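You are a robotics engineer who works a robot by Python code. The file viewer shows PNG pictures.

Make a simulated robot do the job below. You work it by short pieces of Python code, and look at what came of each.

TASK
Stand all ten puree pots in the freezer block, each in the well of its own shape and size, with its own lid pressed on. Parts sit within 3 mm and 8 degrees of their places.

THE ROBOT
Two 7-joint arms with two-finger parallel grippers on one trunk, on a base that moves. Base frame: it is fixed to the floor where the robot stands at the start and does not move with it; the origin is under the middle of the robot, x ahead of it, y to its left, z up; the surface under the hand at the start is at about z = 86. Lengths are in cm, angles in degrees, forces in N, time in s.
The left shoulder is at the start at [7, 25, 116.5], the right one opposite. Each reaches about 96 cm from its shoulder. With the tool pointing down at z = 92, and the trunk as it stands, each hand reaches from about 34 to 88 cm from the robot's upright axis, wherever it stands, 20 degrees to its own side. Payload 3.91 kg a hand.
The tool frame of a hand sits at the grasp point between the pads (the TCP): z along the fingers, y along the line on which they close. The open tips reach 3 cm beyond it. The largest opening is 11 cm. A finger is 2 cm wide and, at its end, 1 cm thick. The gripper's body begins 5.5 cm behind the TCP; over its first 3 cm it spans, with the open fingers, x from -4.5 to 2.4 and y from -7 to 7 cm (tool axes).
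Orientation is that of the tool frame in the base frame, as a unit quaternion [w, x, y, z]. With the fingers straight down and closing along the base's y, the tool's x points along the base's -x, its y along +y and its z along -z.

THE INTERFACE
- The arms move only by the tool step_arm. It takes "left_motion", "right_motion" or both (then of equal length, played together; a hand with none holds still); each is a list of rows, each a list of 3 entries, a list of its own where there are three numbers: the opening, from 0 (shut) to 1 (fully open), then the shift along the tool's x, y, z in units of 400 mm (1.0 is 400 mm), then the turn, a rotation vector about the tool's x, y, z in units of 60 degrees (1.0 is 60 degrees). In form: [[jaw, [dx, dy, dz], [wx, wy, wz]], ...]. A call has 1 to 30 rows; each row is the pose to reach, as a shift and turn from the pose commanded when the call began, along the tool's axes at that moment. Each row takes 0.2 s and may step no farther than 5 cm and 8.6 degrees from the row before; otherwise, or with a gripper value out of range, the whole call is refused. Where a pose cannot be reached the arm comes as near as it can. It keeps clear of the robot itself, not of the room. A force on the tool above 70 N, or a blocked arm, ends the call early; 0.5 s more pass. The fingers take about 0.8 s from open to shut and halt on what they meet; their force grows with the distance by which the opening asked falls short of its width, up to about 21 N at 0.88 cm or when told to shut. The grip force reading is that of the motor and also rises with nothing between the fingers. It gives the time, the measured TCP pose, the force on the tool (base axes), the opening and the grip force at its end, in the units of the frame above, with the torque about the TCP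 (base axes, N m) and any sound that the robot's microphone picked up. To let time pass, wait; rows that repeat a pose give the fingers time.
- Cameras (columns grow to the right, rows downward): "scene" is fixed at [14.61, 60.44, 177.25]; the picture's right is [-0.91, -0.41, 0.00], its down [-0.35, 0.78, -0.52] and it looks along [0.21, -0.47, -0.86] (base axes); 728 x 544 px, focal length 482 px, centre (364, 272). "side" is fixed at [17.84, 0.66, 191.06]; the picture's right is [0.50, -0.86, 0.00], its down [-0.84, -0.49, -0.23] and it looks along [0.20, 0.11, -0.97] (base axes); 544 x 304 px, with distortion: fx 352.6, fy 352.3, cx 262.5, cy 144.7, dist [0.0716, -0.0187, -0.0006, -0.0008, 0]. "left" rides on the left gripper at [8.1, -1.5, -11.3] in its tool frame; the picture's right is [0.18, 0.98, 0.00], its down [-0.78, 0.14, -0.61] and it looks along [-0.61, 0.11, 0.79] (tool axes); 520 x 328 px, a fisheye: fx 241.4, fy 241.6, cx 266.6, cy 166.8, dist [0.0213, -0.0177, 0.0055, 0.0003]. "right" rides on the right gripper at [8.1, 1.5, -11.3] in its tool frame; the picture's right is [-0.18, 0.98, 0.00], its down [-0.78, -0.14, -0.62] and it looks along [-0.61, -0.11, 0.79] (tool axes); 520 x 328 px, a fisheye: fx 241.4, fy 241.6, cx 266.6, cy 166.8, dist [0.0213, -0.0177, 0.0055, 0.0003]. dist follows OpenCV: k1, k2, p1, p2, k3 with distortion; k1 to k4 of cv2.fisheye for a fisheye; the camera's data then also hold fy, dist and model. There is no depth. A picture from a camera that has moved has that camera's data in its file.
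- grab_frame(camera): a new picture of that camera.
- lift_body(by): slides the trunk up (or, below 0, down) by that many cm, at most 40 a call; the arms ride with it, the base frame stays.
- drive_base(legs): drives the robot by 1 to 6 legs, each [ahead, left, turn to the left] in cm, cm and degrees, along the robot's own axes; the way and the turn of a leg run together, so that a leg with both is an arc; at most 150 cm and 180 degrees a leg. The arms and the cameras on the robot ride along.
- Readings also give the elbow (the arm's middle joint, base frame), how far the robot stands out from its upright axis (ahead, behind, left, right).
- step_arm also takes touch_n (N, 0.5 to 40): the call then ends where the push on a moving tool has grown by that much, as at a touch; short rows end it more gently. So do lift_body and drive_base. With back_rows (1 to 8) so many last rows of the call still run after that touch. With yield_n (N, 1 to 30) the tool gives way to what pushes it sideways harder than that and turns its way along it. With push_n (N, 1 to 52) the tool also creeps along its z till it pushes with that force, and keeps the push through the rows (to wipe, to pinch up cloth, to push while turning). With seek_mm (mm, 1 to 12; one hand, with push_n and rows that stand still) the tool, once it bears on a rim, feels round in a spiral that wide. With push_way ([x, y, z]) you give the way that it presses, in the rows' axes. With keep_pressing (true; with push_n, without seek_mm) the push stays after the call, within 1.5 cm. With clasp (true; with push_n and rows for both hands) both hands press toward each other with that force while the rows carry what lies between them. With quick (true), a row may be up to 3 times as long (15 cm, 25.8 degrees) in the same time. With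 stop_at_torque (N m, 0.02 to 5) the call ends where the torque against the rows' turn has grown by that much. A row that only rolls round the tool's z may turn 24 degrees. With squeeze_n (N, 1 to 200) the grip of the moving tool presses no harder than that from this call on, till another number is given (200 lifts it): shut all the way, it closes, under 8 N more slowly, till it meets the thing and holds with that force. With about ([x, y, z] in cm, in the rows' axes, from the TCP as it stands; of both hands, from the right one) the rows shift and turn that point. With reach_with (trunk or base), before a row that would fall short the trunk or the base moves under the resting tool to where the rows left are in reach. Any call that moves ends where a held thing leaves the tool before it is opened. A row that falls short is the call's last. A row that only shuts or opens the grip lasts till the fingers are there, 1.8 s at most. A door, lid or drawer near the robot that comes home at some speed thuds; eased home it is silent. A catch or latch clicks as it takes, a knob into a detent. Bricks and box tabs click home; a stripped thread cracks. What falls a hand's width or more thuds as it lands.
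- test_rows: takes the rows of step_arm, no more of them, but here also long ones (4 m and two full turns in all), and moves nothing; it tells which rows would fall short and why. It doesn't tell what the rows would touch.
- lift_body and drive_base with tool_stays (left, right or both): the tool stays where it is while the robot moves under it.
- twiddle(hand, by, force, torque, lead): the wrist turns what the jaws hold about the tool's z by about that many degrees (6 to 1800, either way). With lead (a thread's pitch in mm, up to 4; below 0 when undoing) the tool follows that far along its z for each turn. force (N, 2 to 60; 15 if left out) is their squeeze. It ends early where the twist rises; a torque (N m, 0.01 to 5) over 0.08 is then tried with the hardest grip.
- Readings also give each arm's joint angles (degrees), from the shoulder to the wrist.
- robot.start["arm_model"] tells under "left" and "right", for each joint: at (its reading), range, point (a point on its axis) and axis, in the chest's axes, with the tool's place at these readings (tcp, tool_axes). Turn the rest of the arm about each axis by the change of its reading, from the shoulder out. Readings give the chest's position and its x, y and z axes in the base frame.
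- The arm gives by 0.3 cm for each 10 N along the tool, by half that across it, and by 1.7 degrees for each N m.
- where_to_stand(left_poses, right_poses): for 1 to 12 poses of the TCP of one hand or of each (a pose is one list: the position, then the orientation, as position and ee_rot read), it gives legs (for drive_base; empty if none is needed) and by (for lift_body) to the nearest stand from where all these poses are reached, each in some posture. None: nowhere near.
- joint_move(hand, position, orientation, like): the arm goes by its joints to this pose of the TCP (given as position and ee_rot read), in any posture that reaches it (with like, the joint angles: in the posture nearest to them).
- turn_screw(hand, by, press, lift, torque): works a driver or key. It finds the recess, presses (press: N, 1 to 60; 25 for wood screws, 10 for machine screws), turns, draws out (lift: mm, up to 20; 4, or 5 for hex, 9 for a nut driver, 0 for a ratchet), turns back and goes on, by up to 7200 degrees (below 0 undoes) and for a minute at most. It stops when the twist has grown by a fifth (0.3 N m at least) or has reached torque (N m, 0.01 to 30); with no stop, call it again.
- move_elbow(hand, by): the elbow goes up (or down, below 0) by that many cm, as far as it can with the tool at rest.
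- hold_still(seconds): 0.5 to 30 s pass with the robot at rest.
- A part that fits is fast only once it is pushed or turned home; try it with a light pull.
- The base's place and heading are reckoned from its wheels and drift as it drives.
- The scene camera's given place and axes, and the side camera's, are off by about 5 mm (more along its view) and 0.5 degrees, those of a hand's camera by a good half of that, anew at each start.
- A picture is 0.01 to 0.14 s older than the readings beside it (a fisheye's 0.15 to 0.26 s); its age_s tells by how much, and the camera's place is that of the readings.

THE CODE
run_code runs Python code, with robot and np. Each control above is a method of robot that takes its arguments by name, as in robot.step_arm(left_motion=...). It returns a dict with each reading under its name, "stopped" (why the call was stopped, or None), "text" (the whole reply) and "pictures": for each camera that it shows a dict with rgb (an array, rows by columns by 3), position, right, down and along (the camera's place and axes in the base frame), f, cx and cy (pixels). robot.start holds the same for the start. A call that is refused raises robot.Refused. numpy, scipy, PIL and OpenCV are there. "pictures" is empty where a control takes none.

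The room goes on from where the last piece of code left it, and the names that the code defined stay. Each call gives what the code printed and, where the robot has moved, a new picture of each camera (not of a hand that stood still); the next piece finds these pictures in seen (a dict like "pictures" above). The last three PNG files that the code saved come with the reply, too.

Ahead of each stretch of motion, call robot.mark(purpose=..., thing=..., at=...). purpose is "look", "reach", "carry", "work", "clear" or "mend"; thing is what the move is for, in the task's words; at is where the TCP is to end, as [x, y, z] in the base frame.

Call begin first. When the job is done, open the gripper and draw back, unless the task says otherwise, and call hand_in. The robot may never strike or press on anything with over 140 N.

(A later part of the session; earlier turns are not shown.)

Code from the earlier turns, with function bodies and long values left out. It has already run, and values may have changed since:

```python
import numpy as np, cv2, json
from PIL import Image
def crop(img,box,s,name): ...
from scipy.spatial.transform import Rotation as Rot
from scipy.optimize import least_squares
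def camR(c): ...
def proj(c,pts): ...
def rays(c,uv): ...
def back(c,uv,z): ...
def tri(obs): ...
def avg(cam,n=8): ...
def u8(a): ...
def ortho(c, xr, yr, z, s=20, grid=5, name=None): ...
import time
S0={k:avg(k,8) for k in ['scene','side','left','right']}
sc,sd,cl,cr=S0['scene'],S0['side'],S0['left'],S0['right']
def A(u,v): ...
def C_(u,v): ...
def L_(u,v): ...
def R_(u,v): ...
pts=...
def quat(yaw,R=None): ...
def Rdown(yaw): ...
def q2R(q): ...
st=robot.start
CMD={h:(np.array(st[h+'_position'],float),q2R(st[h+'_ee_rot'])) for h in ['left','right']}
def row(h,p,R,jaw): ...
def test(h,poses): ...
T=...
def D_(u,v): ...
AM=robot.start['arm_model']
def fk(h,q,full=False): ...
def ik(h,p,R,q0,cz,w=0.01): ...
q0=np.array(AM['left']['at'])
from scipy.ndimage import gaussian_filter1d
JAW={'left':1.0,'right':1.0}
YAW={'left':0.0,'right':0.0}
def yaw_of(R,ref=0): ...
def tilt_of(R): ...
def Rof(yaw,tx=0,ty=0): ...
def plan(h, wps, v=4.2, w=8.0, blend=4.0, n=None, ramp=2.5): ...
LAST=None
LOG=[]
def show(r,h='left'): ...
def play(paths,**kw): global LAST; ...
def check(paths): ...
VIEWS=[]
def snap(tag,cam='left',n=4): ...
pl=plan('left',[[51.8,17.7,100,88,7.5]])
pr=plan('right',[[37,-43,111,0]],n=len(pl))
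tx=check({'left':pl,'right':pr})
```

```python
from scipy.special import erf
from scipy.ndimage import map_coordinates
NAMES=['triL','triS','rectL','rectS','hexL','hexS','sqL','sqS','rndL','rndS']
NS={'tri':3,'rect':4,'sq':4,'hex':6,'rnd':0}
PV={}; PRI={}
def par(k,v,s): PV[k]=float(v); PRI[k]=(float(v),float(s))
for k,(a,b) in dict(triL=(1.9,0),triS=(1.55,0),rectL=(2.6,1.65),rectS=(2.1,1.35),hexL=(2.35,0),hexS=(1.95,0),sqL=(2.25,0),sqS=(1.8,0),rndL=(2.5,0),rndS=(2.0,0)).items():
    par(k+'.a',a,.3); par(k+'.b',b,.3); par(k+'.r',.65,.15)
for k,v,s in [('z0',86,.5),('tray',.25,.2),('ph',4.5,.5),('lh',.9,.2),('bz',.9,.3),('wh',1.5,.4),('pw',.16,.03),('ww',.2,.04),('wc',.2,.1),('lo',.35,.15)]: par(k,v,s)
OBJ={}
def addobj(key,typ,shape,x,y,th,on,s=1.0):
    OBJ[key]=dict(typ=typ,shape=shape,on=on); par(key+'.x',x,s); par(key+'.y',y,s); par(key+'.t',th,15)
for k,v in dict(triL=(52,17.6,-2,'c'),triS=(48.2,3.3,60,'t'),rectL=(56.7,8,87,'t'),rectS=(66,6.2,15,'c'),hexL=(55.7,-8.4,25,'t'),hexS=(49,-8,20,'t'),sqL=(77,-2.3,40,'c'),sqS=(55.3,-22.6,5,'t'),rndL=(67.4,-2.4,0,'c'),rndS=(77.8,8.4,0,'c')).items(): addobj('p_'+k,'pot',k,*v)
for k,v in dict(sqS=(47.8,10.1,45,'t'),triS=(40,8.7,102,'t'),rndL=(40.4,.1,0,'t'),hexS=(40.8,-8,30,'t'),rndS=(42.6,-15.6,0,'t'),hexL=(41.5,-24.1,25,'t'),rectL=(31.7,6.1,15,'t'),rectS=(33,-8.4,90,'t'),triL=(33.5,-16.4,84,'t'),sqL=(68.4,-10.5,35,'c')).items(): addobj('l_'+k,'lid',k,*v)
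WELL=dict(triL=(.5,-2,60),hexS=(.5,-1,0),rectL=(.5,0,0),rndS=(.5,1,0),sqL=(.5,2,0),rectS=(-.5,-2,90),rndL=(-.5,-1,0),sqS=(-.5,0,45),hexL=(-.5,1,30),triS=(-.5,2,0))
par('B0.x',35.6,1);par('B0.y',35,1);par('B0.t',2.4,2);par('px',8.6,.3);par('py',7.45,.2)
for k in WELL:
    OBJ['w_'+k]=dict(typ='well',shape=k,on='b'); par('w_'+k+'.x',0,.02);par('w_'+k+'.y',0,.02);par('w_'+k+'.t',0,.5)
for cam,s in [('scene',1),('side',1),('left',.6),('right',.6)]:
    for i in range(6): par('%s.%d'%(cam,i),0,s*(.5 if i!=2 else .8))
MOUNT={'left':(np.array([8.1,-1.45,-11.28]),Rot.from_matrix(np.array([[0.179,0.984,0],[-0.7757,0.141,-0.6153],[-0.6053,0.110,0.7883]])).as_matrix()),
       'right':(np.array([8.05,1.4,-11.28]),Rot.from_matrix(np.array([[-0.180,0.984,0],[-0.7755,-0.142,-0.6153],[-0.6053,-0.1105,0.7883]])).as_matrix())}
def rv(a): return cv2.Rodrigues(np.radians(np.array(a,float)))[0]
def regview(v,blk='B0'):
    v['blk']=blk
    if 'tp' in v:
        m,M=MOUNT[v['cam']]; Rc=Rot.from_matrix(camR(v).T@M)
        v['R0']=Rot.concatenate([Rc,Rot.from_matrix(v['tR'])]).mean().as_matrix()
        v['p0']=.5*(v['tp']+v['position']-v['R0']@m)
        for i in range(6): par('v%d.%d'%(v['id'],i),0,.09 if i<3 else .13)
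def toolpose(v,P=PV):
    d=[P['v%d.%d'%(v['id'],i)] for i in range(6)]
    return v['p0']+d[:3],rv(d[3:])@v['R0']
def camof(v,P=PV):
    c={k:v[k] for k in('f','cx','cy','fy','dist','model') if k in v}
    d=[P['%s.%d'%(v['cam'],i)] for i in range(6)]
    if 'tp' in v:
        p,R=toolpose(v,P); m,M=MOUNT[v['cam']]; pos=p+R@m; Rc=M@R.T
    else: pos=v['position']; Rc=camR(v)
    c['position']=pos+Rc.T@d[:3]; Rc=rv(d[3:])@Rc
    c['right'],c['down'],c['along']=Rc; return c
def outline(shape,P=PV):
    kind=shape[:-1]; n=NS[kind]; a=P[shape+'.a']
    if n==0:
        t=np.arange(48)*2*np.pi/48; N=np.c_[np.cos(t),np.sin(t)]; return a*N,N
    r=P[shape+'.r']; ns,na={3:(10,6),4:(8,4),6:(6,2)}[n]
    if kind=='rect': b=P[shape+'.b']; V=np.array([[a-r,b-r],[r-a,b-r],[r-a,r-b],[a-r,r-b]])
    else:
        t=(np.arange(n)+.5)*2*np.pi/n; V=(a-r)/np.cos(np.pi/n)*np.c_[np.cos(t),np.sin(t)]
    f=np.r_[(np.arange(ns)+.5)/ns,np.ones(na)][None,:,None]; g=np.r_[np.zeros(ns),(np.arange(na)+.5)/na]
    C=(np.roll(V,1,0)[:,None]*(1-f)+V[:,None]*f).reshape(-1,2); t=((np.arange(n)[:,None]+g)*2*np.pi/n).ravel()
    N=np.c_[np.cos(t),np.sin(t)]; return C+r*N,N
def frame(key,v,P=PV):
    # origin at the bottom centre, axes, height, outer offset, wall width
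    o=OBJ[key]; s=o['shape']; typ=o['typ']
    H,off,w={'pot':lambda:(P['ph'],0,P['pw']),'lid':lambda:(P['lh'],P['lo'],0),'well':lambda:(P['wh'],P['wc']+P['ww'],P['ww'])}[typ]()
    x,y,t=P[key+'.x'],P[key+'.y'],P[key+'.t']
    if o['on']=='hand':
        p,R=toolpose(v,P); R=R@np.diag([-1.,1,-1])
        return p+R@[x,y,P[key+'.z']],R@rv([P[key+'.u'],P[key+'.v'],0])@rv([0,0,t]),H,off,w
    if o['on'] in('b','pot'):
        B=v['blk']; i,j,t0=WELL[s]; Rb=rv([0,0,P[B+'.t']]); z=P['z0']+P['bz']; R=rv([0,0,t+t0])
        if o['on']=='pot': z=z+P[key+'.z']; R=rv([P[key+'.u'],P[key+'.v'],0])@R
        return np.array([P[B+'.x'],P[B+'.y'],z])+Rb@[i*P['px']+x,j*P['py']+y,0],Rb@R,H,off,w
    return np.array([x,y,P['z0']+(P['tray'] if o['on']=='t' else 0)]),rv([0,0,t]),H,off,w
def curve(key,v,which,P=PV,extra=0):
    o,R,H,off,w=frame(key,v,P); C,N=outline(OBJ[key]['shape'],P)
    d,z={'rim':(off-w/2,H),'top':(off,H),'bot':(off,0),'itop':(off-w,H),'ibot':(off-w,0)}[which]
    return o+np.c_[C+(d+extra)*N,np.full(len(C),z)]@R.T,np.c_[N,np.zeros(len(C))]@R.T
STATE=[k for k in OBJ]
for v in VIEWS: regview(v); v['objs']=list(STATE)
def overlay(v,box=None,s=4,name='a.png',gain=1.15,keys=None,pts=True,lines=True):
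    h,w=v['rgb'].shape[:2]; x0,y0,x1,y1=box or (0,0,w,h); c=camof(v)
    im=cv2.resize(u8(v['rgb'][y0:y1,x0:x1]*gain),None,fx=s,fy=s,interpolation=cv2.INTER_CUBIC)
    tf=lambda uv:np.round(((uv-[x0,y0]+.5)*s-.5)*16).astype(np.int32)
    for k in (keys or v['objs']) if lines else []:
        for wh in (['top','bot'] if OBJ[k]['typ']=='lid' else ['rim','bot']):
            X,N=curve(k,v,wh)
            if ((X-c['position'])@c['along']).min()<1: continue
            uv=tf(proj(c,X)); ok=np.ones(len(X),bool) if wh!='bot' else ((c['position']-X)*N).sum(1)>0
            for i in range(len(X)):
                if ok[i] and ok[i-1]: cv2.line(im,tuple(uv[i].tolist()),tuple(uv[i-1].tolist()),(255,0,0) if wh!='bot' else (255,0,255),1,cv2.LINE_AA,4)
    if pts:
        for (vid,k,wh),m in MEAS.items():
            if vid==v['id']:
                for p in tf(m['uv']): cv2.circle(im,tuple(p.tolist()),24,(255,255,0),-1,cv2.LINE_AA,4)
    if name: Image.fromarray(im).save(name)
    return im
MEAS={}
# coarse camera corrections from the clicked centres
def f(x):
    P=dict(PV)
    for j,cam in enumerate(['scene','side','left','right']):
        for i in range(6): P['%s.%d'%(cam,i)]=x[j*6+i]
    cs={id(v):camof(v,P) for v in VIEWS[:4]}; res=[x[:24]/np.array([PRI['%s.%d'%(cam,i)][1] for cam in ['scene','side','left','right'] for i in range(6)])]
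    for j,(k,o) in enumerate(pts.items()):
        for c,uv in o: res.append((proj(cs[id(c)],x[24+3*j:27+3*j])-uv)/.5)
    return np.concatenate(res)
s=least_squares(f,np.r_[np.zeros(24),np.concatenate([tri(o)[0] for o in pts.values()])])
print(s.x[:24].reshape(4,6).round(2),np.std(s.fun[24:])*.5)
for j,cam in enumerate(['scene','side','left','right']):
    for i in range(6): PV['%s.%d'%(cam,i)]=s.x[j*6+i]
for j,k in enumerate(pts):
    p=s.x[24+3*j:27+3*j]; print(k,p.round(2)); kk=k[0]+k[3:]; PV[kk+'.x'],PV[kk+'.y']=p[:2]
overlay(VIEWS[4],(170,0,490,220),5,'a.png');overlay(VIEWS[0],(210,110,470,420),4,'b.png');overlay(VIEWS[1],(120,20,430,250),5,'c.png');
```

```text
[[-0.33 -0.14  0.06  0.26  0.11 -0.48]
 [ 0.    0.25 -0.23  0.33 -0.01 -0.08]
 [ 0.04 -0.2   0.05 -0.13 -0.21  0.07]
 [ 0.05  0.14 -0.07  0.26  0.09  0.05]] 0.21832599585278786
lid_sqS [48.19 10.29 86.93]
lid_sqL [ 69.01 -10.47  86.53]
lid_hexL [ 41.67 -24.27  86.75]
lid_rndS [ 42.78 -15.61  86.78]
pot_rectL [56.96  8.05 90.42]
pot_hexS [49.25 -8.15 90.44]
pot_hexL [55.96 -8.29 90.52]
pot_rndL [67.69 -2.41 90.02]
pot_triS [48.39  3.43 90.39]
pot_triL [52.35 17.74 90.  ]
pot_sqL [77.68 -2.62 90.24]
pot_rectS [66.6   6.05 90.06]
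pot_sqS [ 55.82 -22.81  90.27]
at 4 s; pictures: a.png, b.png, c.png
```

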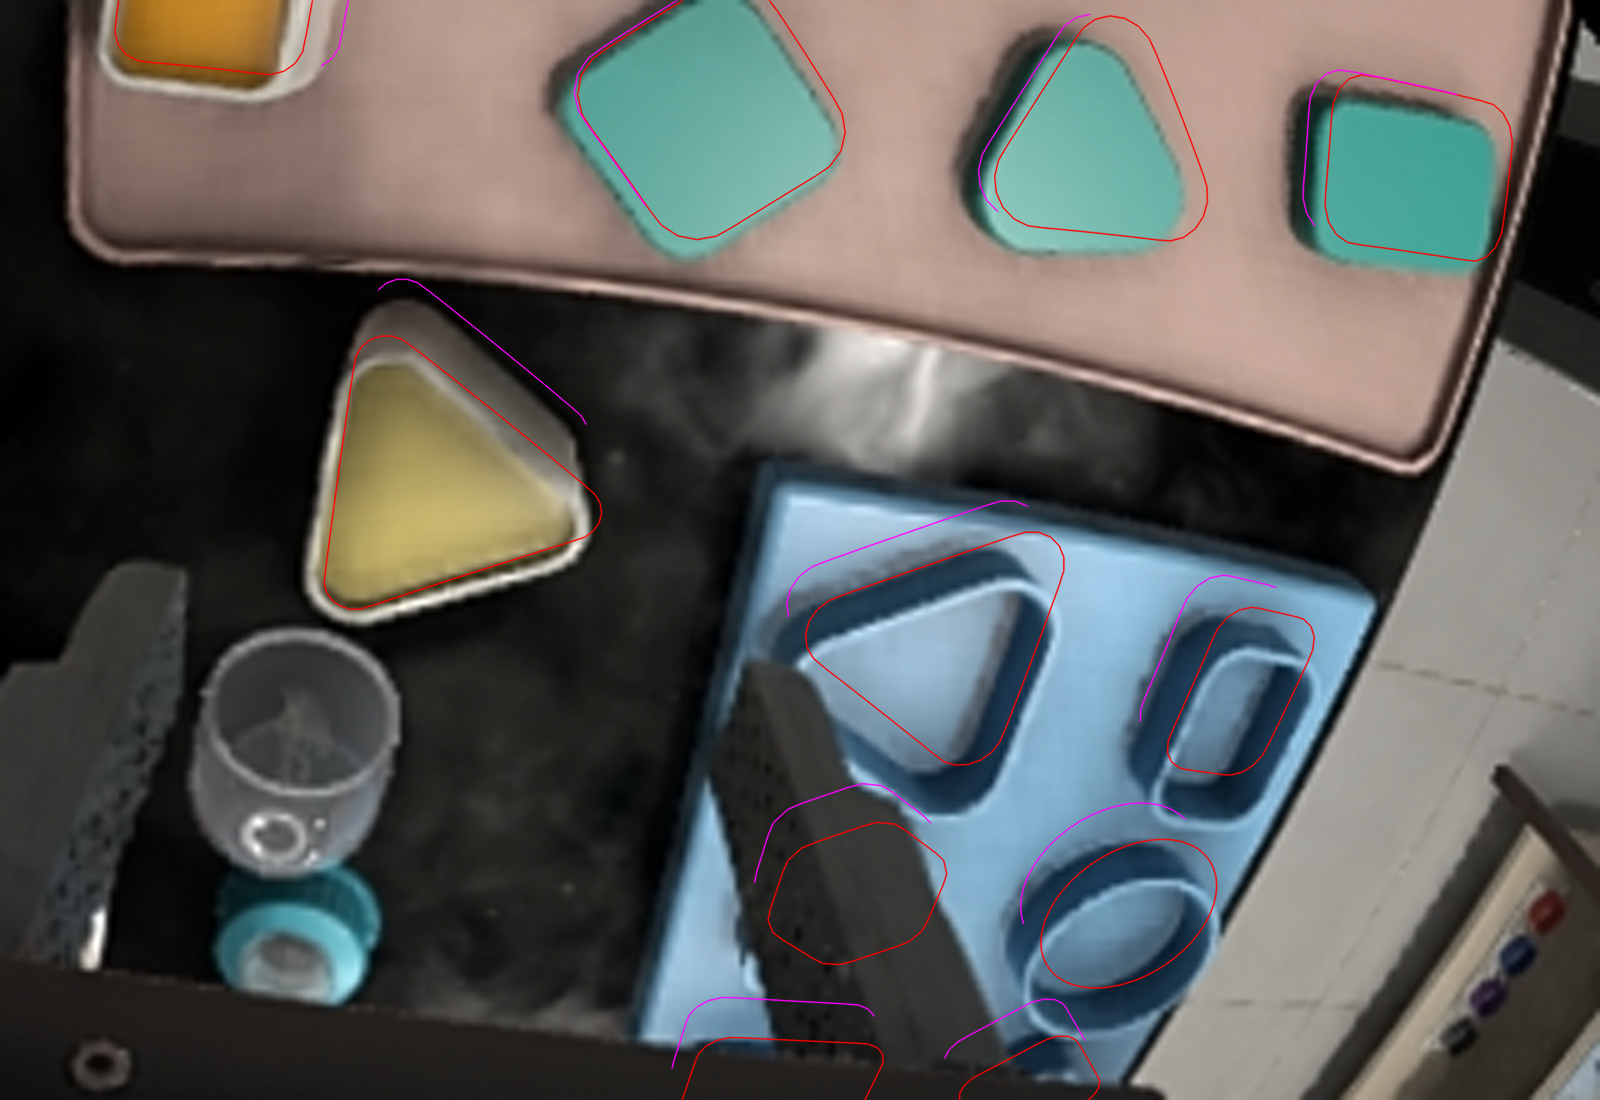

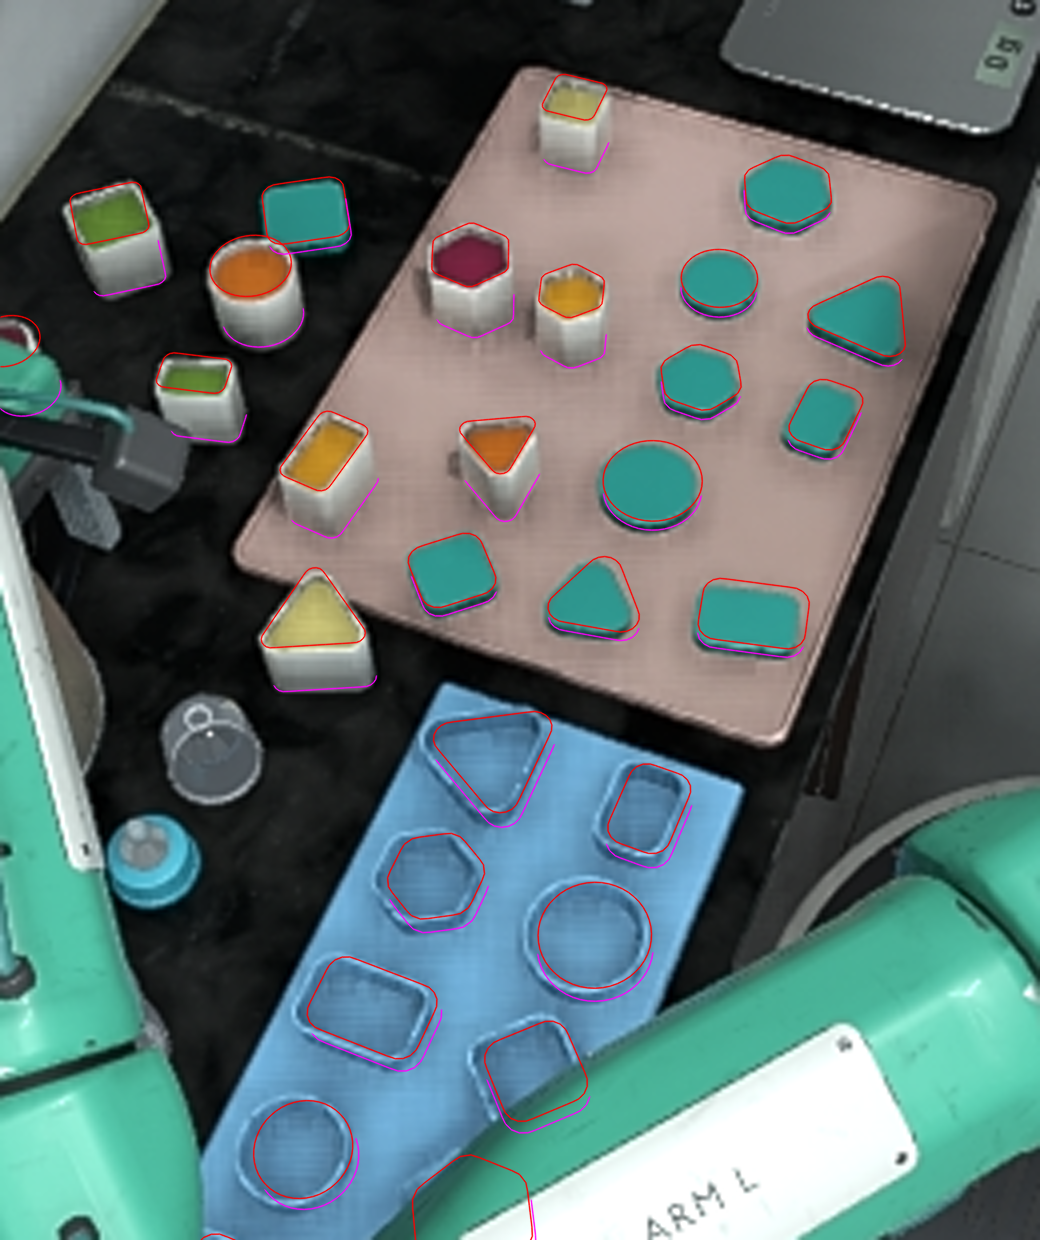

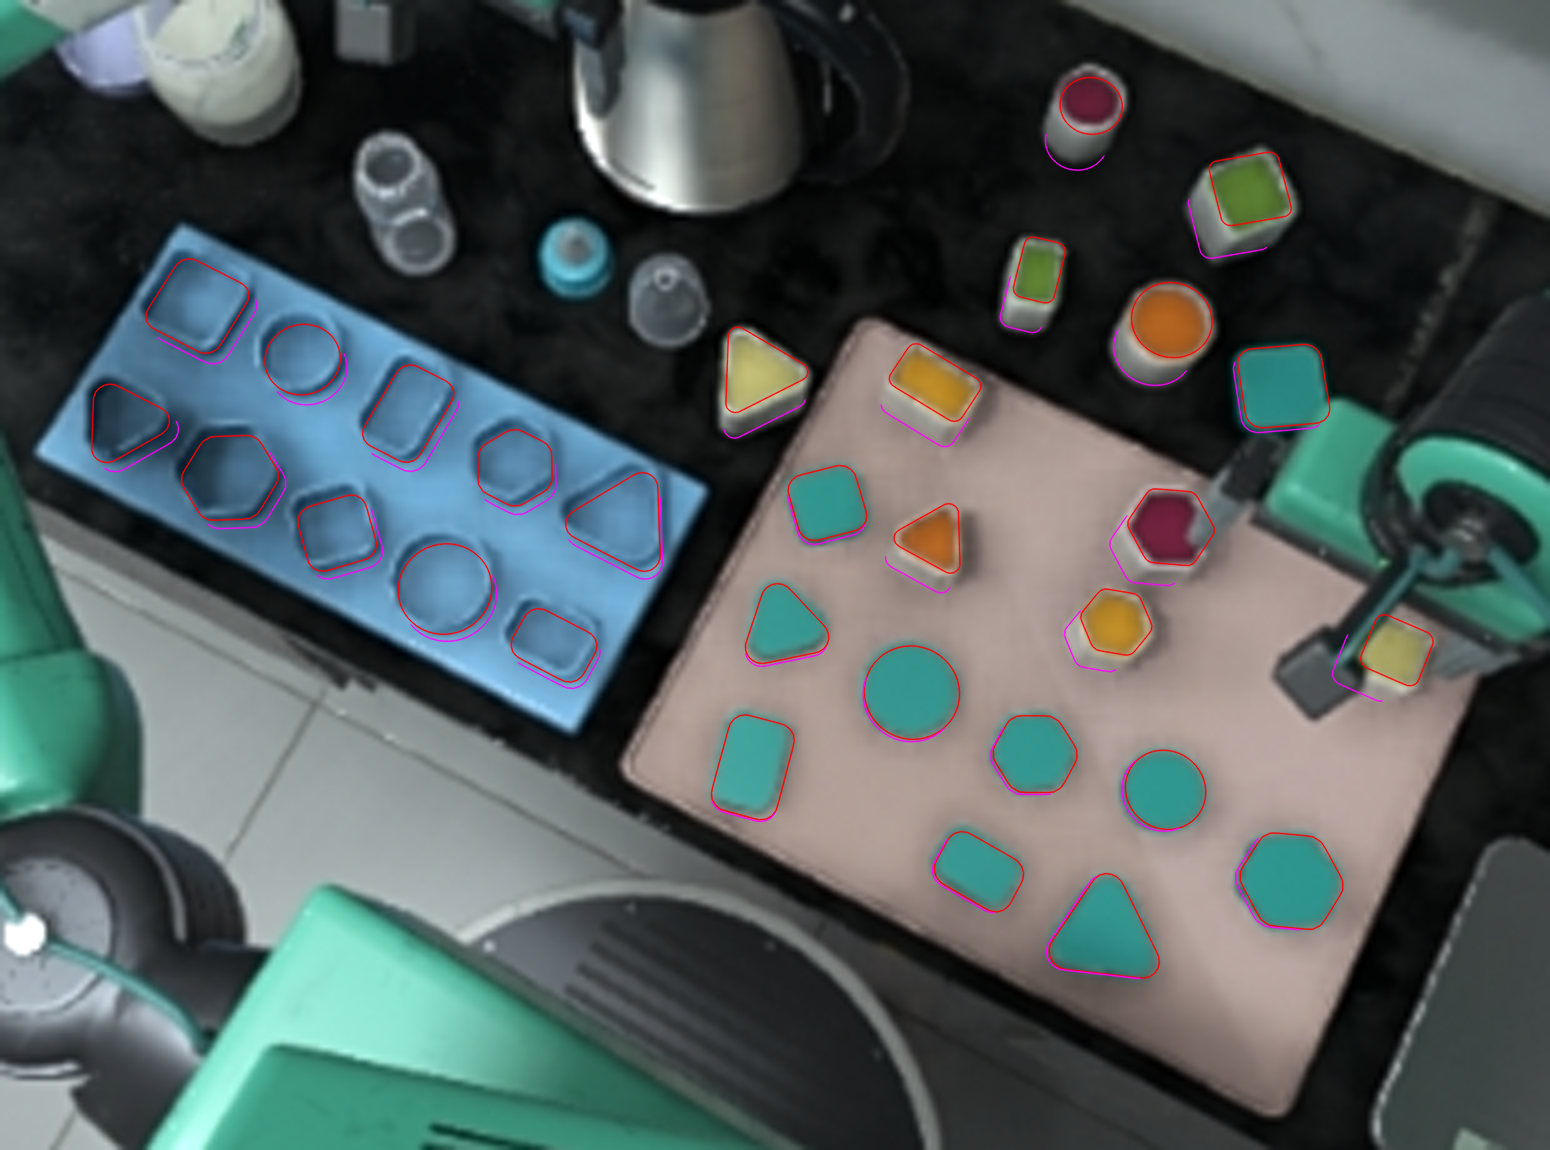

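```python
def raybox(o,D,lo,hi):
    with np.errstate(divide='ignore',invalid='ignore'):
        t0=(np.array(lo)-o)/D; t1=(np.array(hi)-o)/D
    a=np.minimum(t0,t1).max(1); b=np.maximum(t0,t1).min(1)
    return (a<b)&(a<1)&(b>0)
def gripocc(cp,X,p,R,w,m=.12):
    o=R.T@(cp-p); D=(X-cp)@R; oc=raybox(o,D,[-4.7,-7.4,-14],[2.6,7.4,-5.3])
    for sg in(1,-1):
        for th,z1 in[(1.0,3.0),(1.6,.3)]:
            ys=sorted([sg*(w/2-m),sg*(w/2+th+m)]); oc|=raybox(o,D,[-1.25-m,ys[0],-6],[1.25+m,ys[1],z1+m])
    return oc
def occluded(v,c,X,key,wh):
    cp=c['position']; oc=np.zeros(len(X),bool); D=X-cp
    if 'tp' in v: oc|=gripocc(cp,X,*toolpose(v),v['w'])
    else:
        r=v['read']
        for h in('left','right'):
            p=np.array(r[h+'_position']); R=q2R(r[h+'_ee_rot']); oc|=gripocc(cp,X,p,R,r[h+'_grip_width'],.8)
            J=fk(h,r[h+'_joint angles'],True)[2]+r['chest position']
            for a,b,rad in[(J[1],J[3],8),(J[3],J[5],7.5),(J[5],p-8*R[:,2],8.5),(p-13*R[:,2],p+R@[9,0,-12.5],4.5)]:
                for t in np.linspace(0,1,10):
                    q=a+(b-a)*t-cp; oc|=np.linalg.norm(np.cross(D,q),axis=1)/np.linalg.norm(D,axis=1)<rad
    xc=X.mean(0)
    for k in v['objs']:
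        if k==key or (OBJ[k]['typ']=='well' and wh in('rim','top')): continue
        o,R,H,off,w=frame(k,v)
        if np.linalg.norm(np.cross(o-cp,xc-cp))/np.linalg.norm(xc-cp)>12: continue
        C,N=outline(OBJ[k]['shape']); hh=np.r_[(C*N).sum(1)+off+.12,H+.03,0]; N3=np.r_[np.c_[N,np.zeros(len(N))],[[0,0,1],[0,0,-1]]]
        oo=N3@(R.T@(cp-o)); dd=(D@R)@N3.T; t=(hh-oo)/np.where(np.abs(dd)<1e-9,1e-9,dd)
        a=np.where(dd<0,t,-9).max(1); b=np.where(dd>=0,t,9).min(1); oc|=(a<b)&(a<1)
    return oc
def sample(v,uv):
    return cv2.remap(v['rgb'].astype(np.float32),uv[...,0].astype(np.float32),uv[...,1].astype(np.float32),cv2.INTER_CUBIC,borderMode=cv2.BORDER_REPLICATE)
def measure(v,key,wh,S=2.5):
    MEAS.pop((v['id'],key,wh),None)
    c=camof(v); typ=OBJ[key]['typ']; X,N=curve(key,v,wh); h,w=v['rgb'].shape[:2]
    uv=proj(c,X); ok=(uv[:,0]>3)&(uv[:,0]<w-4)&(uv[:,1]>3)&(uv[:,1]<h-4)&((X-c['position'])@c['along']>1)
    if 'tp' in v: ok&=np.hypot(uv[:,0]-v['cx'],uv[:,1]-v['cy'])<262
    if ok.sum()<5: return
    tg=proj(c,X+.01*np.cross(frame(key,v)[1][:,2],N))-uv; n=np.c_[tg[:,1],-tg[:,0]]; n/=np.linalg.norm(n,axis=1,keepdims=True)
    g=((proj(c,X+.01*N)-uv)*n).sum(1)/.01; n*=np.sign(g)[:,None]; g=np.abs(g)
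    side=((proj(c,curve(key,v,'bot')[0])-proj(c,curve(key,v,'top')[0]))*n).sum(1)
    if wh=='bot': ok&=side>(3 if typ!='lid' else 2)
    if wh=='top' and typ=='lid': ok&=(side<.5)|(side>1.5)
    ok&=~occluded(v,c,X,key,wh)
    idx=np.where(ok)[0]
    if len(idx)<5: return
    ds=.25; s=np.arange(-S-6,S+6+1e-6,ds); I=sample(v,uv[idx,None]+n[idx,None]*s[None,:,None]); cand=np.where(np.abs(s)<=S+1e-6)[0]
    out=[]
    for j,i in enumerate(idx):
        if wh=='rim':
            bw=max(frame(key,v)[4]*g[i],.6) if j==0 or True else 0; bw=min(bw,6); K=int(round((bw/2+1.75)/ds)); t=np.arange(-K,K+1)*ds
            e1=.5+.5*erf((t+bw/2)/.85); e2=.5+.5*erf((t-bw/2)/.85); Bs=np.c_[1-e1,e1-e2,e2]
            Wn=I[j][cand[:,None]+np.arange(-K,K+1)]; co=np.einsum('bk,ckr->cbr',np.linalg.pinv(Bs),Wn)
            res=((Wn-np.einsum('kb,cbr->ckr',Bs,co))**2).mean((1,2))
            lum=co.mean(2) if typ=='well' else .5*co.min(2)+.5*co.mean(2)
            d1=lum[:,1]-lum[:,0]; d2=lum[:,1]-lum[:,2]
            sco=(np.minimum(d1,d2)+.25*(d1+d2))*min(1,bw/1.6)-3*np.sqrt(res); thr=6
        else:
            P_=I[j]
            if typ=='lid' and wh=='bot': ch=(P_[:,1]-P_[:,0])/(P_[:,1]+P_[:,0]+20)*200; sco=-gaussian_filter1d(ch,2,order=1)[cand]/ds; thr=6
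            elif typ=='lid':
                G=gaussian_filter1d(P_,2,axis=0,order=1)[cand]/ds; ins=P_[cand-7]
                sco=np.linalg.norm(G,axis=1)*((ins[:,1]-ins[:,0])>15)*((G[:,1]-.7*G[:,0]-.3*G[:,2])<0); thr=8
            elif typ=='well': sco=gaussian_filter1d(P_.mean(1),2,order=1)[cand]/ds; thr=8
            else:
                G=gaussian_filter1d(P_,2,axis=0,order=1)[cand]/ds; sco=np.linalg.norm(G,axis=1); thr=20
        b=int(np.argmax(sco))
        if b==0 or b==len(cand)-1 or sco[b]<thr: continue
        den=sco[b-1]-2*sco[b]+sco[b+1]; d=s[cand[b]]+(ds*.5*(sco[b-1]-sco[b+1])/den if den<0 else 0)
        out.append((i,d,min(1,sco[b]/(3*thr))))
    if len(out)<5: return
    o=np.array(out); i=o[:,0].astype(int)
    MEAS[(v['id'],key,wh)]=dict(i=i,uv=uv[i]+n[i]*o[:,1:2],n=n[i],w=o[:,2]*(.5 if wh=='bot' else 1)*(1 if 'tp' in v else .6))
def measview(v,S=2.5,keys=None):
    for k in keys or v['objs']:
        if k in v.get('skip',()): continue
        o=OBJ[k]
        if o['typ']=='well' and v['cam']=='side': continue
        whs={'lid':['top','bot'],'pot':['rim','bot'],'well':['rim','bot']}[o['typ']]
        if (o['typ']=='pot' and o['on'] in('b','t')) or (o['typ']=='well' and 'tp' not in v) or (o['typ']=='lid' and o['on'] in('pot','hand')): whs=whs[:1]
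        for wh in whs: measure(v,k,wh,S)
class Rec(dict):
    def __init__(s,d): s.d=d; s.used=set()
    def __getitem__(s,k): s.used.add(k); return s.d[k]
EXTRA=[]
def solve(free=None,views=None,it=4,sig=.8,rob=.6,verbose=False):
    items=[(k,m) for k,m in MEAS.items() if views is None or k[0] in views]
    fr=[k for k in PV if free is None or free(k)]; ix={k:i for i,k in enumerate(fr)}; global COV,COVIX
    for _ in range(it):
        Hs=np.diag([1/PRI[k][1]**2 for k in fr]); gs=np.array([(PV[k]-PRI[k][0])/PRI[k][1]**2 for k in fr]); allr=[]; cc={}
        for (vid,key,wh),m in items:
            v=VIEWS[vid]
            if vid not in cc:
                rc=Rec(PV); c0=camof(v,rc); cs={}
                for k in rc.used:
                    if k in ix: PV[k]+=1e-4; cs[k]=camof(v); PV[k]-=1e-4
                cc[vid]=(c0,cs)
            c0,cs=cc[vid]; rc=Rec(PV); X=curve(key,v,wh,rc)[0][m['i']]
            fn=lambda c,X:((proj(c,X)-m['uv'])*m['n']).sum(1)
            r0=fn(c0,X); m['r']=r0; allr.append(r0); ks=[k for k in rc.used|set(cs) if k in ix]
            if not ks: continue
            J=[]
            for k in ks:
                Xk=X
                if k in rc.used: PV[k]+=1e-4; Xk=curve(key,v,wh)[0][m['i']]; PV[k]-=1e-4
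                J.append((fn(cs.get(k,c0),Xk)-r0)/1e-4)
            J=np.array(J); w=m['w']**2/sig**2/(1+(r0/rob)**2); ii=[ix[k] for k in ks]
            Hs[np.ix_(ii,ii)]+=(J*w)@J.T; gs[ii]+=(J*w)@r0
        for fn in EXTRA:
            rc=Rec(PV); r0=np.atleast_1d(fn(rc)); ks=[k for k in rc.used if k in ix]
            if not ks: continue
            J=[]
            for k in ks: PV[k]+=1e-4; J.append((np.atleast_1d(fn(PV))-r0)/1e-4); PV[k]-=1e-4
            J=np.array(J); ii=[ix[k] for k in ks]; Hs[np.ix_(ii,ii)]+=J@J.T; gs[ii]+=J@r0
        dx=-np.linalg.solve(Hs,gs)
        for k,d in zip(fr,dx): PV[k]+=d
    COV=np.linalg.inv(Hs); COVIX=ix; a=np.concatenate(allr)
    if verbose: print('n',len(a),'median |r| %.3f'%np.median(np.abs(a)),'out %.2f'%(np.abs(a)>1).mean())
def pr(*pre): print('  '.join('%s=%.2f(%.2f)'%(k,PV[k],np.sqrt(COV[COVIX[k],COVIX[k]]) if k in COVIX else 0) for k in PV if k.startswith(pre)))
PV.update({'z0':85.7,'ph':4.4,'B0.x':35.9,'B0.y':35.6,'triL.r':.85,'triS.r':.85,'wc':.3,'l_triS.x':40.3,'l_triS.y':9,'l_rectL.x':32,'l_rectL.y':6.4,'l_triS.t':107,'p_rndS.x':78.4})
t=time.time()
for S,rob in[(4,2),(3,1),(2,.6)]:
    for v in VIEWS: measview(v,S+(2 if v['id']==4 and S>2 else 0) if 'tp' in v else min(S,2.5))
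    solve(rob=rob,verbose=True,it=3)
print(time.time()-t)
pr('z0','tray','ph','lh','bz','wh','pw','ww','wc','lo','B0','px','py'); pr(*NAMES); pr('scene','side','left','right','v')
overlay(VIEWS[4],(170,0,490,220),5,'a.png');overlay(VIEWS[0],(210,110,470,420),4,'b.png');overlay(VIEWS[3],(160,0,520,200),4,'c.png');
```

```text
Traceback (most recent call last):
  File "code11", line 125, in <module>
    for v in VIEWS: measview(v,S+(2 if v['id']==4 and S>2 else 0) if 'tp' in v else min(S,2.5))
                    ~~~~~~~~^^^^^^^^^^^^^^^^^^^^^^^^^^^^^^^^^^^^^^^^^^^^^^^^^^^^^^^^^^^^^^^^^^^
  File "code11", line 83, in measview
    for wh in whs: measure(v,k,wh,S)
                   ~~~~~~~^^^^^^^^^^
  File "code11", line 46, in measure
    ok&=~occluded(v,c,X,key,wh)
         ~~~~~~~~^^^^^^^^^^^^^^
  File "code11", line 17, in occluded
    r=v['read']
      ~^^^^^^^^
KeyError: 'read'
at 4 s; pictures: none, as the robot has not moved
```

```python
for v in VIEWS: v['read']=robot.start if v['tag']=='start' else LOG[-1]
def snap(tag,cam='left',n=4):
    c=avg(cam,n); c['cam']=cam; c['tag']=tag; c['read']=LOG[-1]; c['objs']=list(STATE)
    if cam in('left','right'):
        c['tp']=np.array(LAST[cam+'_position']); c['tR']=q2R(LAST[cam+'_ee_rot']); c['w']=LAST[cam+'_grip_width']; c['cmd']=(CMD[cam][0].copy(),CMD[cam][1].copy())
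    VIEWS.append(c); c['id']=len(VIEWS)-1; regview(c,BLK); return c
BLK='B0'
t=time.time()
for S,rob in[(4,2),(3,1),(2,.6)]:
    for v in VIEWS: measview(v,S+(2 if v['id']==4 and S>2 else 0) if 'tp' in v else min(S,2.5))
    solve(rob=rob,verbose=True,it=3)
print(time.time()-t)
pr('z0','tray','ph','lh','bz','wh','pw','ww','wc','lo','B0','px','py'); pr(*NAMES); pr('scene','side','left','right','v')
overlay(VIEWS[4],(170,0,490,220),5,'a.png');overlay(VIEWS[0],(210,110,470,420),4,'b.png');overlay(VIEWS[3],(160,0,520,200),4,'c.png');
```

```text
n 5681 median |r| 0.248 out 0.10
n 5404 median |r| 0.189 out 0.05
n 5294 median |r| 0.176 out 0.04
7.017861366271973
z0=86.22(0.24)  tray=0.41(0.03)  ph=4.06(0.05)  lh=0.58(0.05)  bz=0.77(0.24)  wh=1.27(0.24)  pw=0.14(0.03)  ww=0.21(0.04)  wc=0.28(0.03)  lo=0.29(0.02)  B0.x=35.80(0.11)  B0.y=35.38(0.11)  B0.t=3.24(0.18)  px=8.55(0.07)  py=7.58(0.03)
triL.a=1.98(0.02)  triL.b=0.00(0.30)  triL.r=0.95(0.03)  triS.a=1.63(0.02)  triS.b=0.00(0.30)  triS.r=0.95(0.04)  rectL.a=2.58(0.02)  rectL.b=1.63(0.02)  rectL.r=0.71(0.06)  rectS.a=2.14(0.03)  rectS.b=1.39(0.03)  rectS.r=0.75(0.09)  hexL.a=2.42(0.02)  hexL.b=0.00(0.30)  hexL.r=0.72(0.12)  hexS.a=1.99(0.02)  hexS.b=0.00(0.30)  hexS.r=0.68(0.12)  sqL.a=2.33(0.02)  sqL.b=0.00(0.30)  sqL.r=0.71(0.10)  sqS.a=1.91(0.02)  sqS.b=0.00(0.30)  sqS.r=0.67(0.07)  rndL.a=2.56(0.03)  rndL.b=0.00(0.30)  rndL.r=0.65(0.15)  rndS.a=2.11(0.02)  rndS.b=0.00(0.30)  rndS.r=0.65(0.15)
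scene.0=-0.23(0.26)  scene.1=0.41(0.27)  scene.2=-0.28(0.32)  scene.3=0.04(0.13)  scene.4=0.11(0.13)  scene.5=-0.36(0.13)  side.0=-0.01(0.37)  side.1=-0.02(0.34)  side.2=-0.53(0.33)  side.3=0.43(0.18)  side.4=0.15(0.20)  side.5=-0.06(0.14)  left.0=0.35(0.11)  left.1=-0.36(0.16)  left.2=0.12(0.20)  left.3=0.07(0.15)  left.4=-0.02(0.13)  left.5=0.10(0.14)  right.0=0.11(0.17)  right.1=0.11(0.18)  right.2=-0.28(0.22)  right.3=0.23(0.13)  right.4=-0.13(0.13)  right.5=0.08(0.14)  v2.0=0.03(0.08)  v2.1=-0.03(0.09)  v2.2=-0.11(0.08)  v2.3=-0.07(0.11)  v2.4=0.01(0.12)  v2.5=-0.00(0.10)  v3.0=0.01(0.08)  v3.1=0.05(0.08)  v3.2=0.01(0.08)  v3.3=0.04(0.11)  v3.4=-0.02(0.11)  v3.5=0.05(0.10)  v4.0=-0.06(0.08)  v4.1=-0.05(0.08)  v4.2=0.09(0.08)  v4.3=0.04(0.12)  v4.4=0.05(0.11)  v4.5=0.01(0.10)  v5.0=-0.01(0.08)  v5.1=-0.04(0.08)  v5.2=0.00(0.08)  v5.3=-0.04(0.10)  v5.4=-0.02(0.11)  v5.5=-0.03(0.10)
at 4 s; pictures: a.png, b.png, c.png
```

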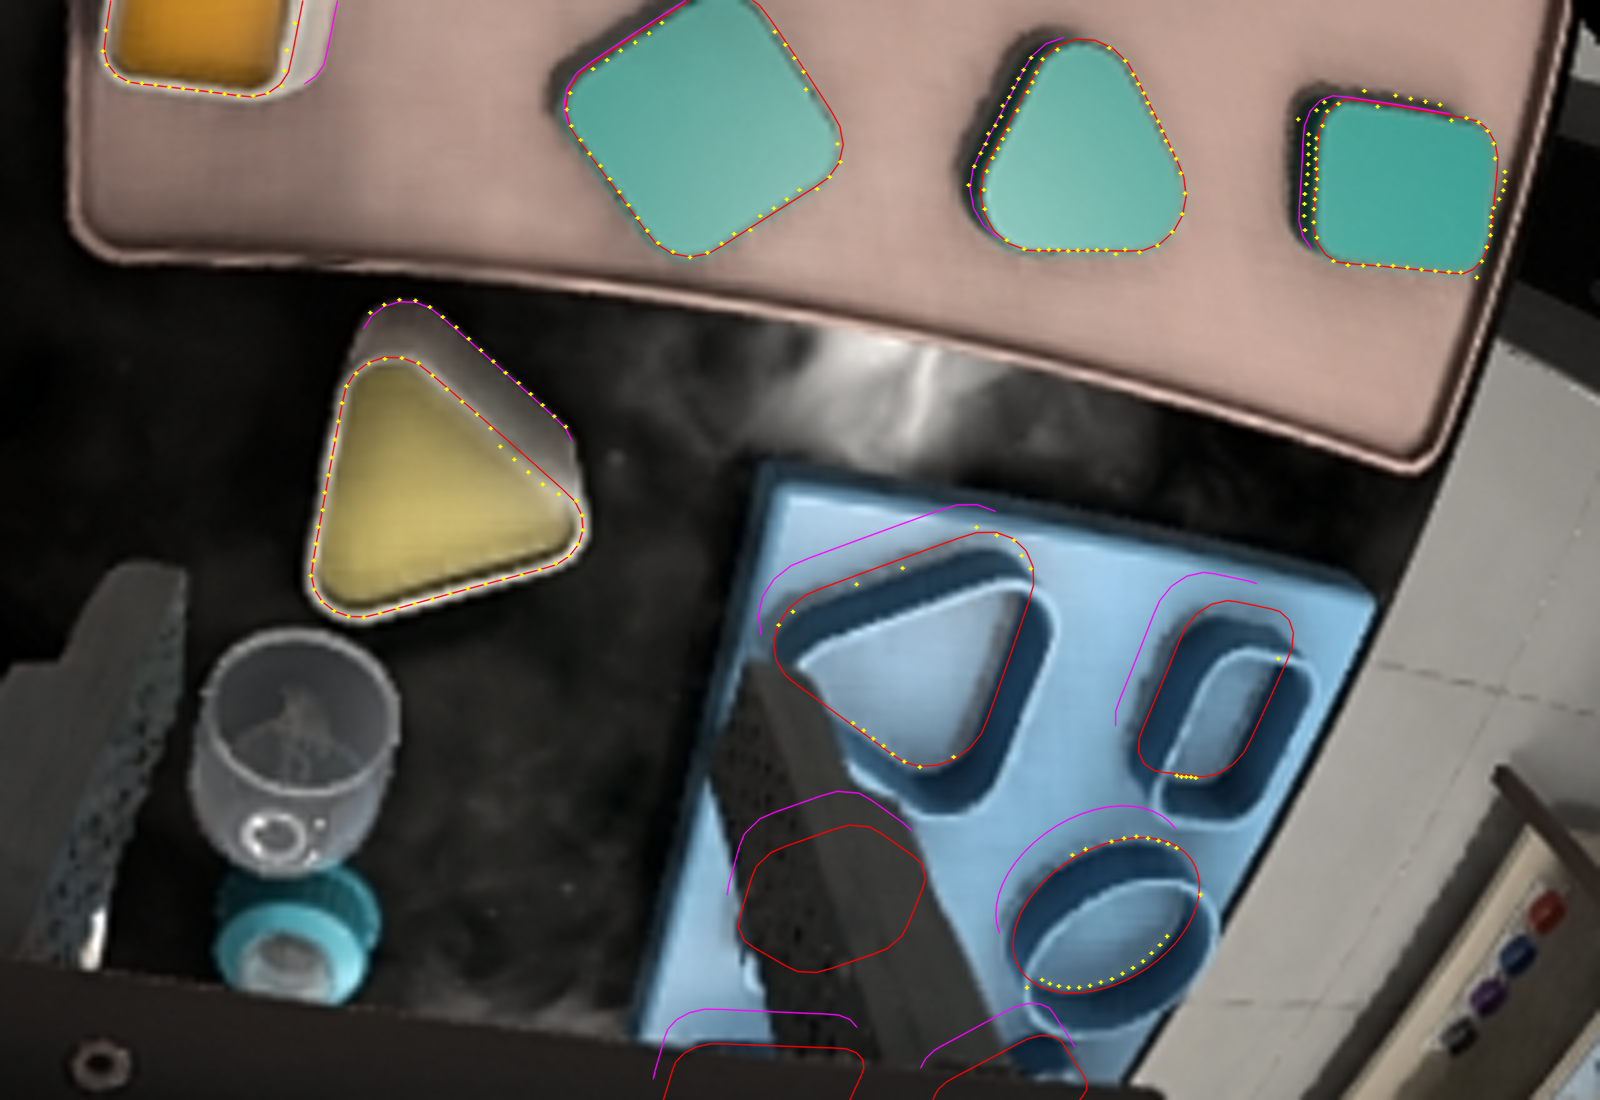

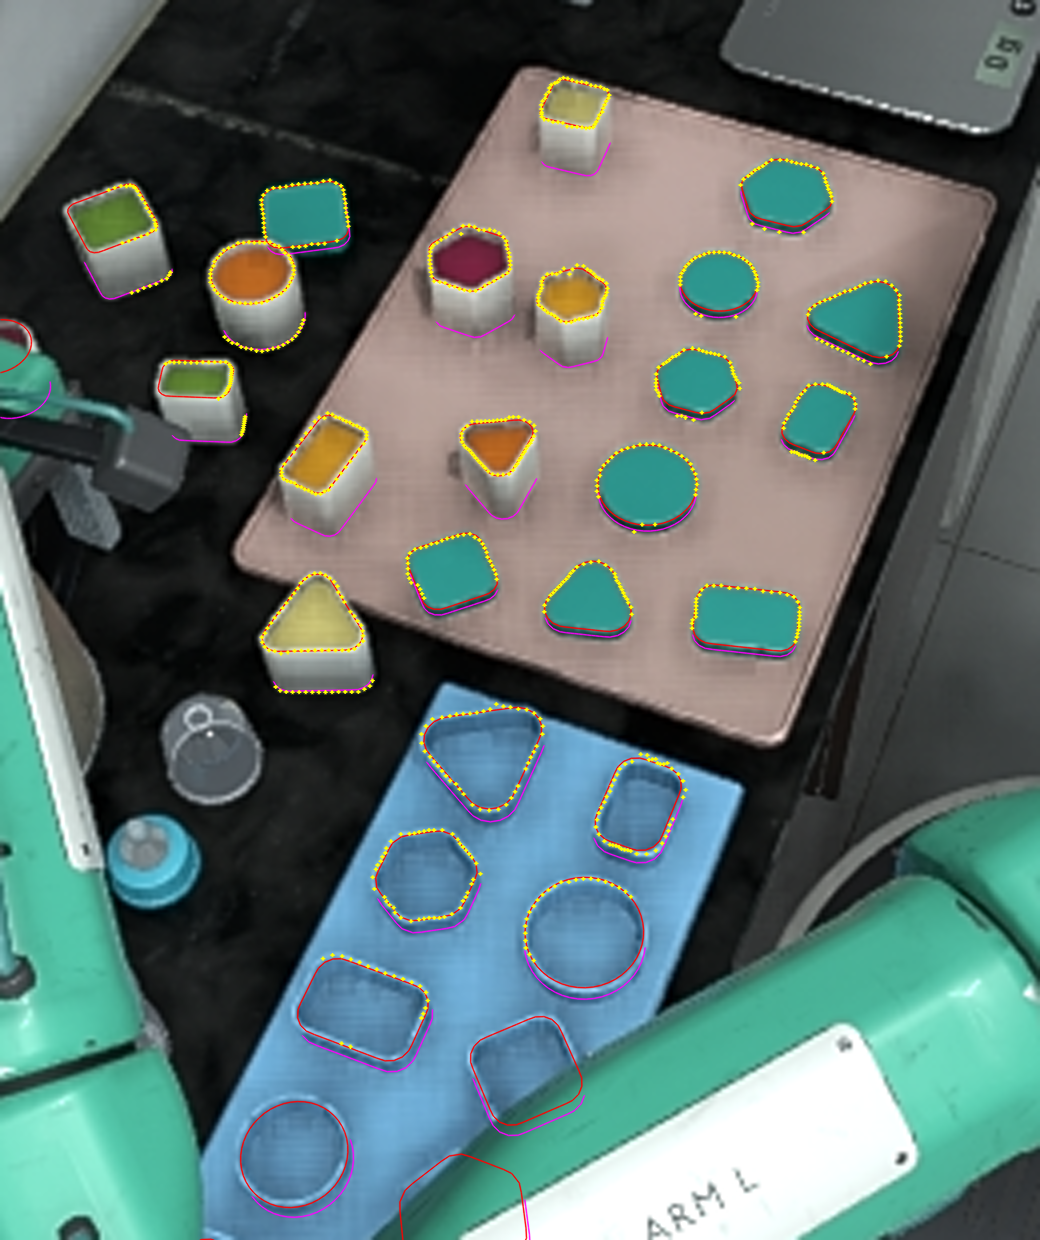

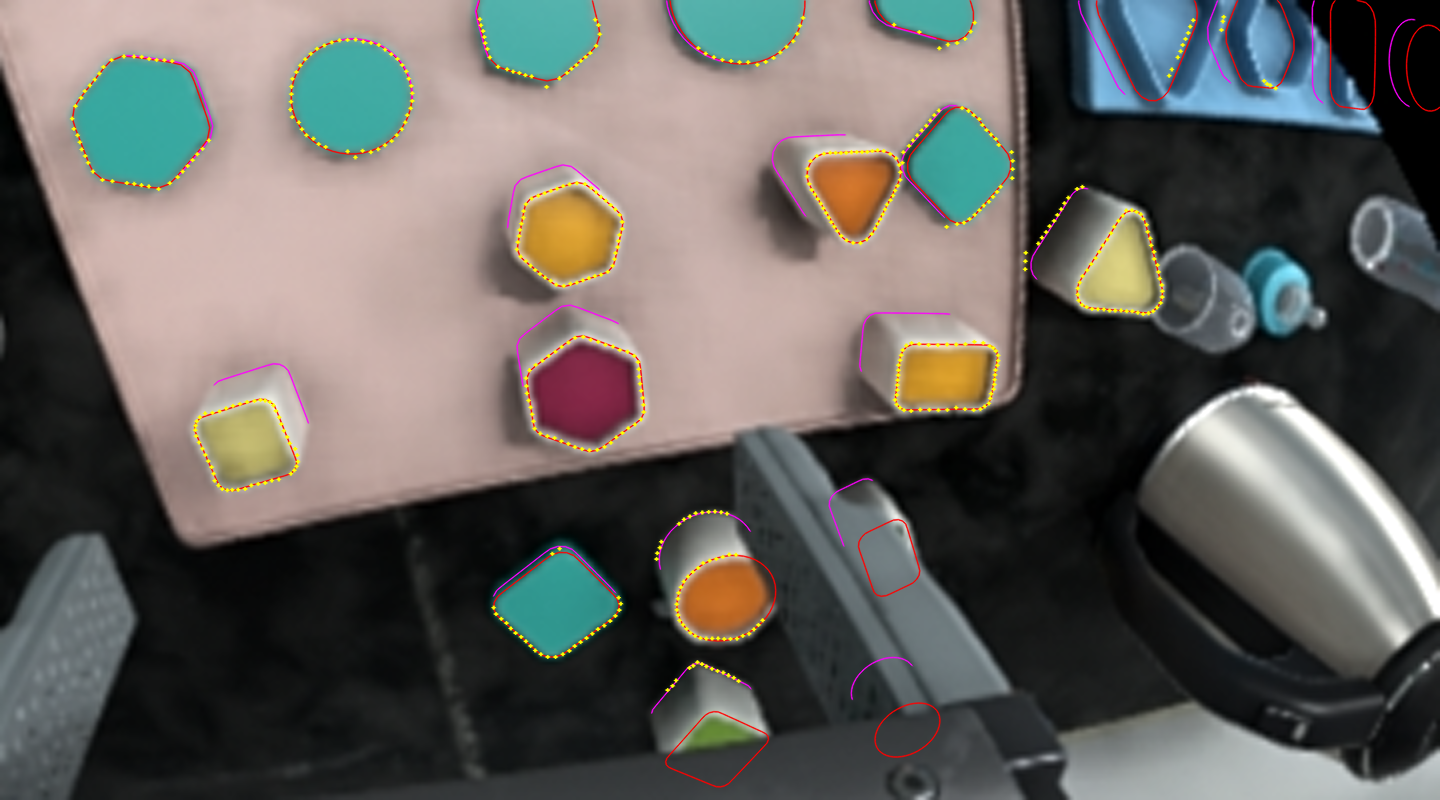

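```python
par('bz',1.9,.6); par('wh',1.6,.4); par('lh',.85,.2); PV.update({'B0.x':35.6,'B0.y':35.7,'B0.t':2.6,'py':7.45})
def measview(v,S=2.5,keys=None):
    for k in keys or v['objs']:
        if k in v.get('skip',()): continue
        o=OBJ[k]
        if o['typ']=='well' and v['cam']=='side': continue
        whs={'lid':['top'],'pot':['rim','bot'],'well':['rim','bot']}[o['typ']]
        if (o['typ']=='pot' and o['on'] in('b','t')) or (o['typ']=='well' and 'tp' not in v): whs=whs[:1]
        for wh in whs: measure(v,k,wh,S)
MEAS.clear()
for S,rob in[(4,2),(3,1),(2,.6),(2,.6)]:
    for v in VIEWS: measview(v,S if 'tp' in v else min(S,2.))
    solve(rob=rob,verbose=True,it=3)
pr('z0','tray','ph','lh','bz','wh','pw','ww','wc','lo','B0','px','py'); pr('left','v4','p_triL')
overlay(VIEWS[4],(170,0,490,220),5,'a.png')
def fingers(v,box,s,name,gain=1.6):
    x0,y0,x1,y1=box; im=overlay(v,box,s,None,gain,pts=False,lines=False); c=camof(v); p,R=toolpose(v); w=v['w']
    for sg in(1,-1):
        for q in [[1,sg*w/2,3],[-1,sg*w/2,3],[1,sg*(w/2+1),3],[1,sg*w/2,0],[-1,sg*w/2,0],[1,sg*w/2,-3],[1,sg*(w/2+1),0]]:
            uv=(proj(c,p+R@q)-[x0,y0]+.5)*s-.5; cv2.drawMarker(im,tuple(np.round(uv).astype(int).tolist()),(255,0,0),0,9,1)
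    Image.fromarray(im).save(name)
fingers(VIEWS[2],(100,95,420,225),5,'b.png'); fingers(VIEWS[4],(130,100,390,225),6,'c.png',2.5)
```

```text
n 5455 median |r| 0.157 out 0.04
n 5427 median |r| 0.159 out 0.05
n 5432 median |r| 0.149 out 0.04
n 5375 median |r| 0.139 out 0.02
z0=86.15(0.24)  tray=0.43(0.03)  ph=4.15(0.06)  lh=0.70(0.07)  bz=1.80(0.10)  wh=1.60(0.06)  pw=0.14(0.03)  ww=0.21(0.04)  wc=0.28(0.03)  lo=0.28(0.02)  B0.x=35.64(0.11)  B0.y=35.62(0.11)  B0.t=2.76(0.16)  px=8.57(0.04)  py=7.39(0.02)
p_triL.x=52.14(0.09)  p_triL.y=18.02(0.08)  p_triL.t=-4.64(0.51)  left.0=0.33(0.10)  left.1=-0.25(0.16)  left.2=0.05(0.19)  left.3=-0.06(0.13)  left.4=-0.12(0.13)  left.5=0.02(0.14)  v4.0=-0.07(0.08)  v4.1=-0.05(0.08)  v4.2=-0.04(0.07)  v4.3=0.06(0.11)  v4.4=-0.01(0.11)  v4.5=0.02(0.10)
at 4 s; pictures: a.png, b.png, c.png
```

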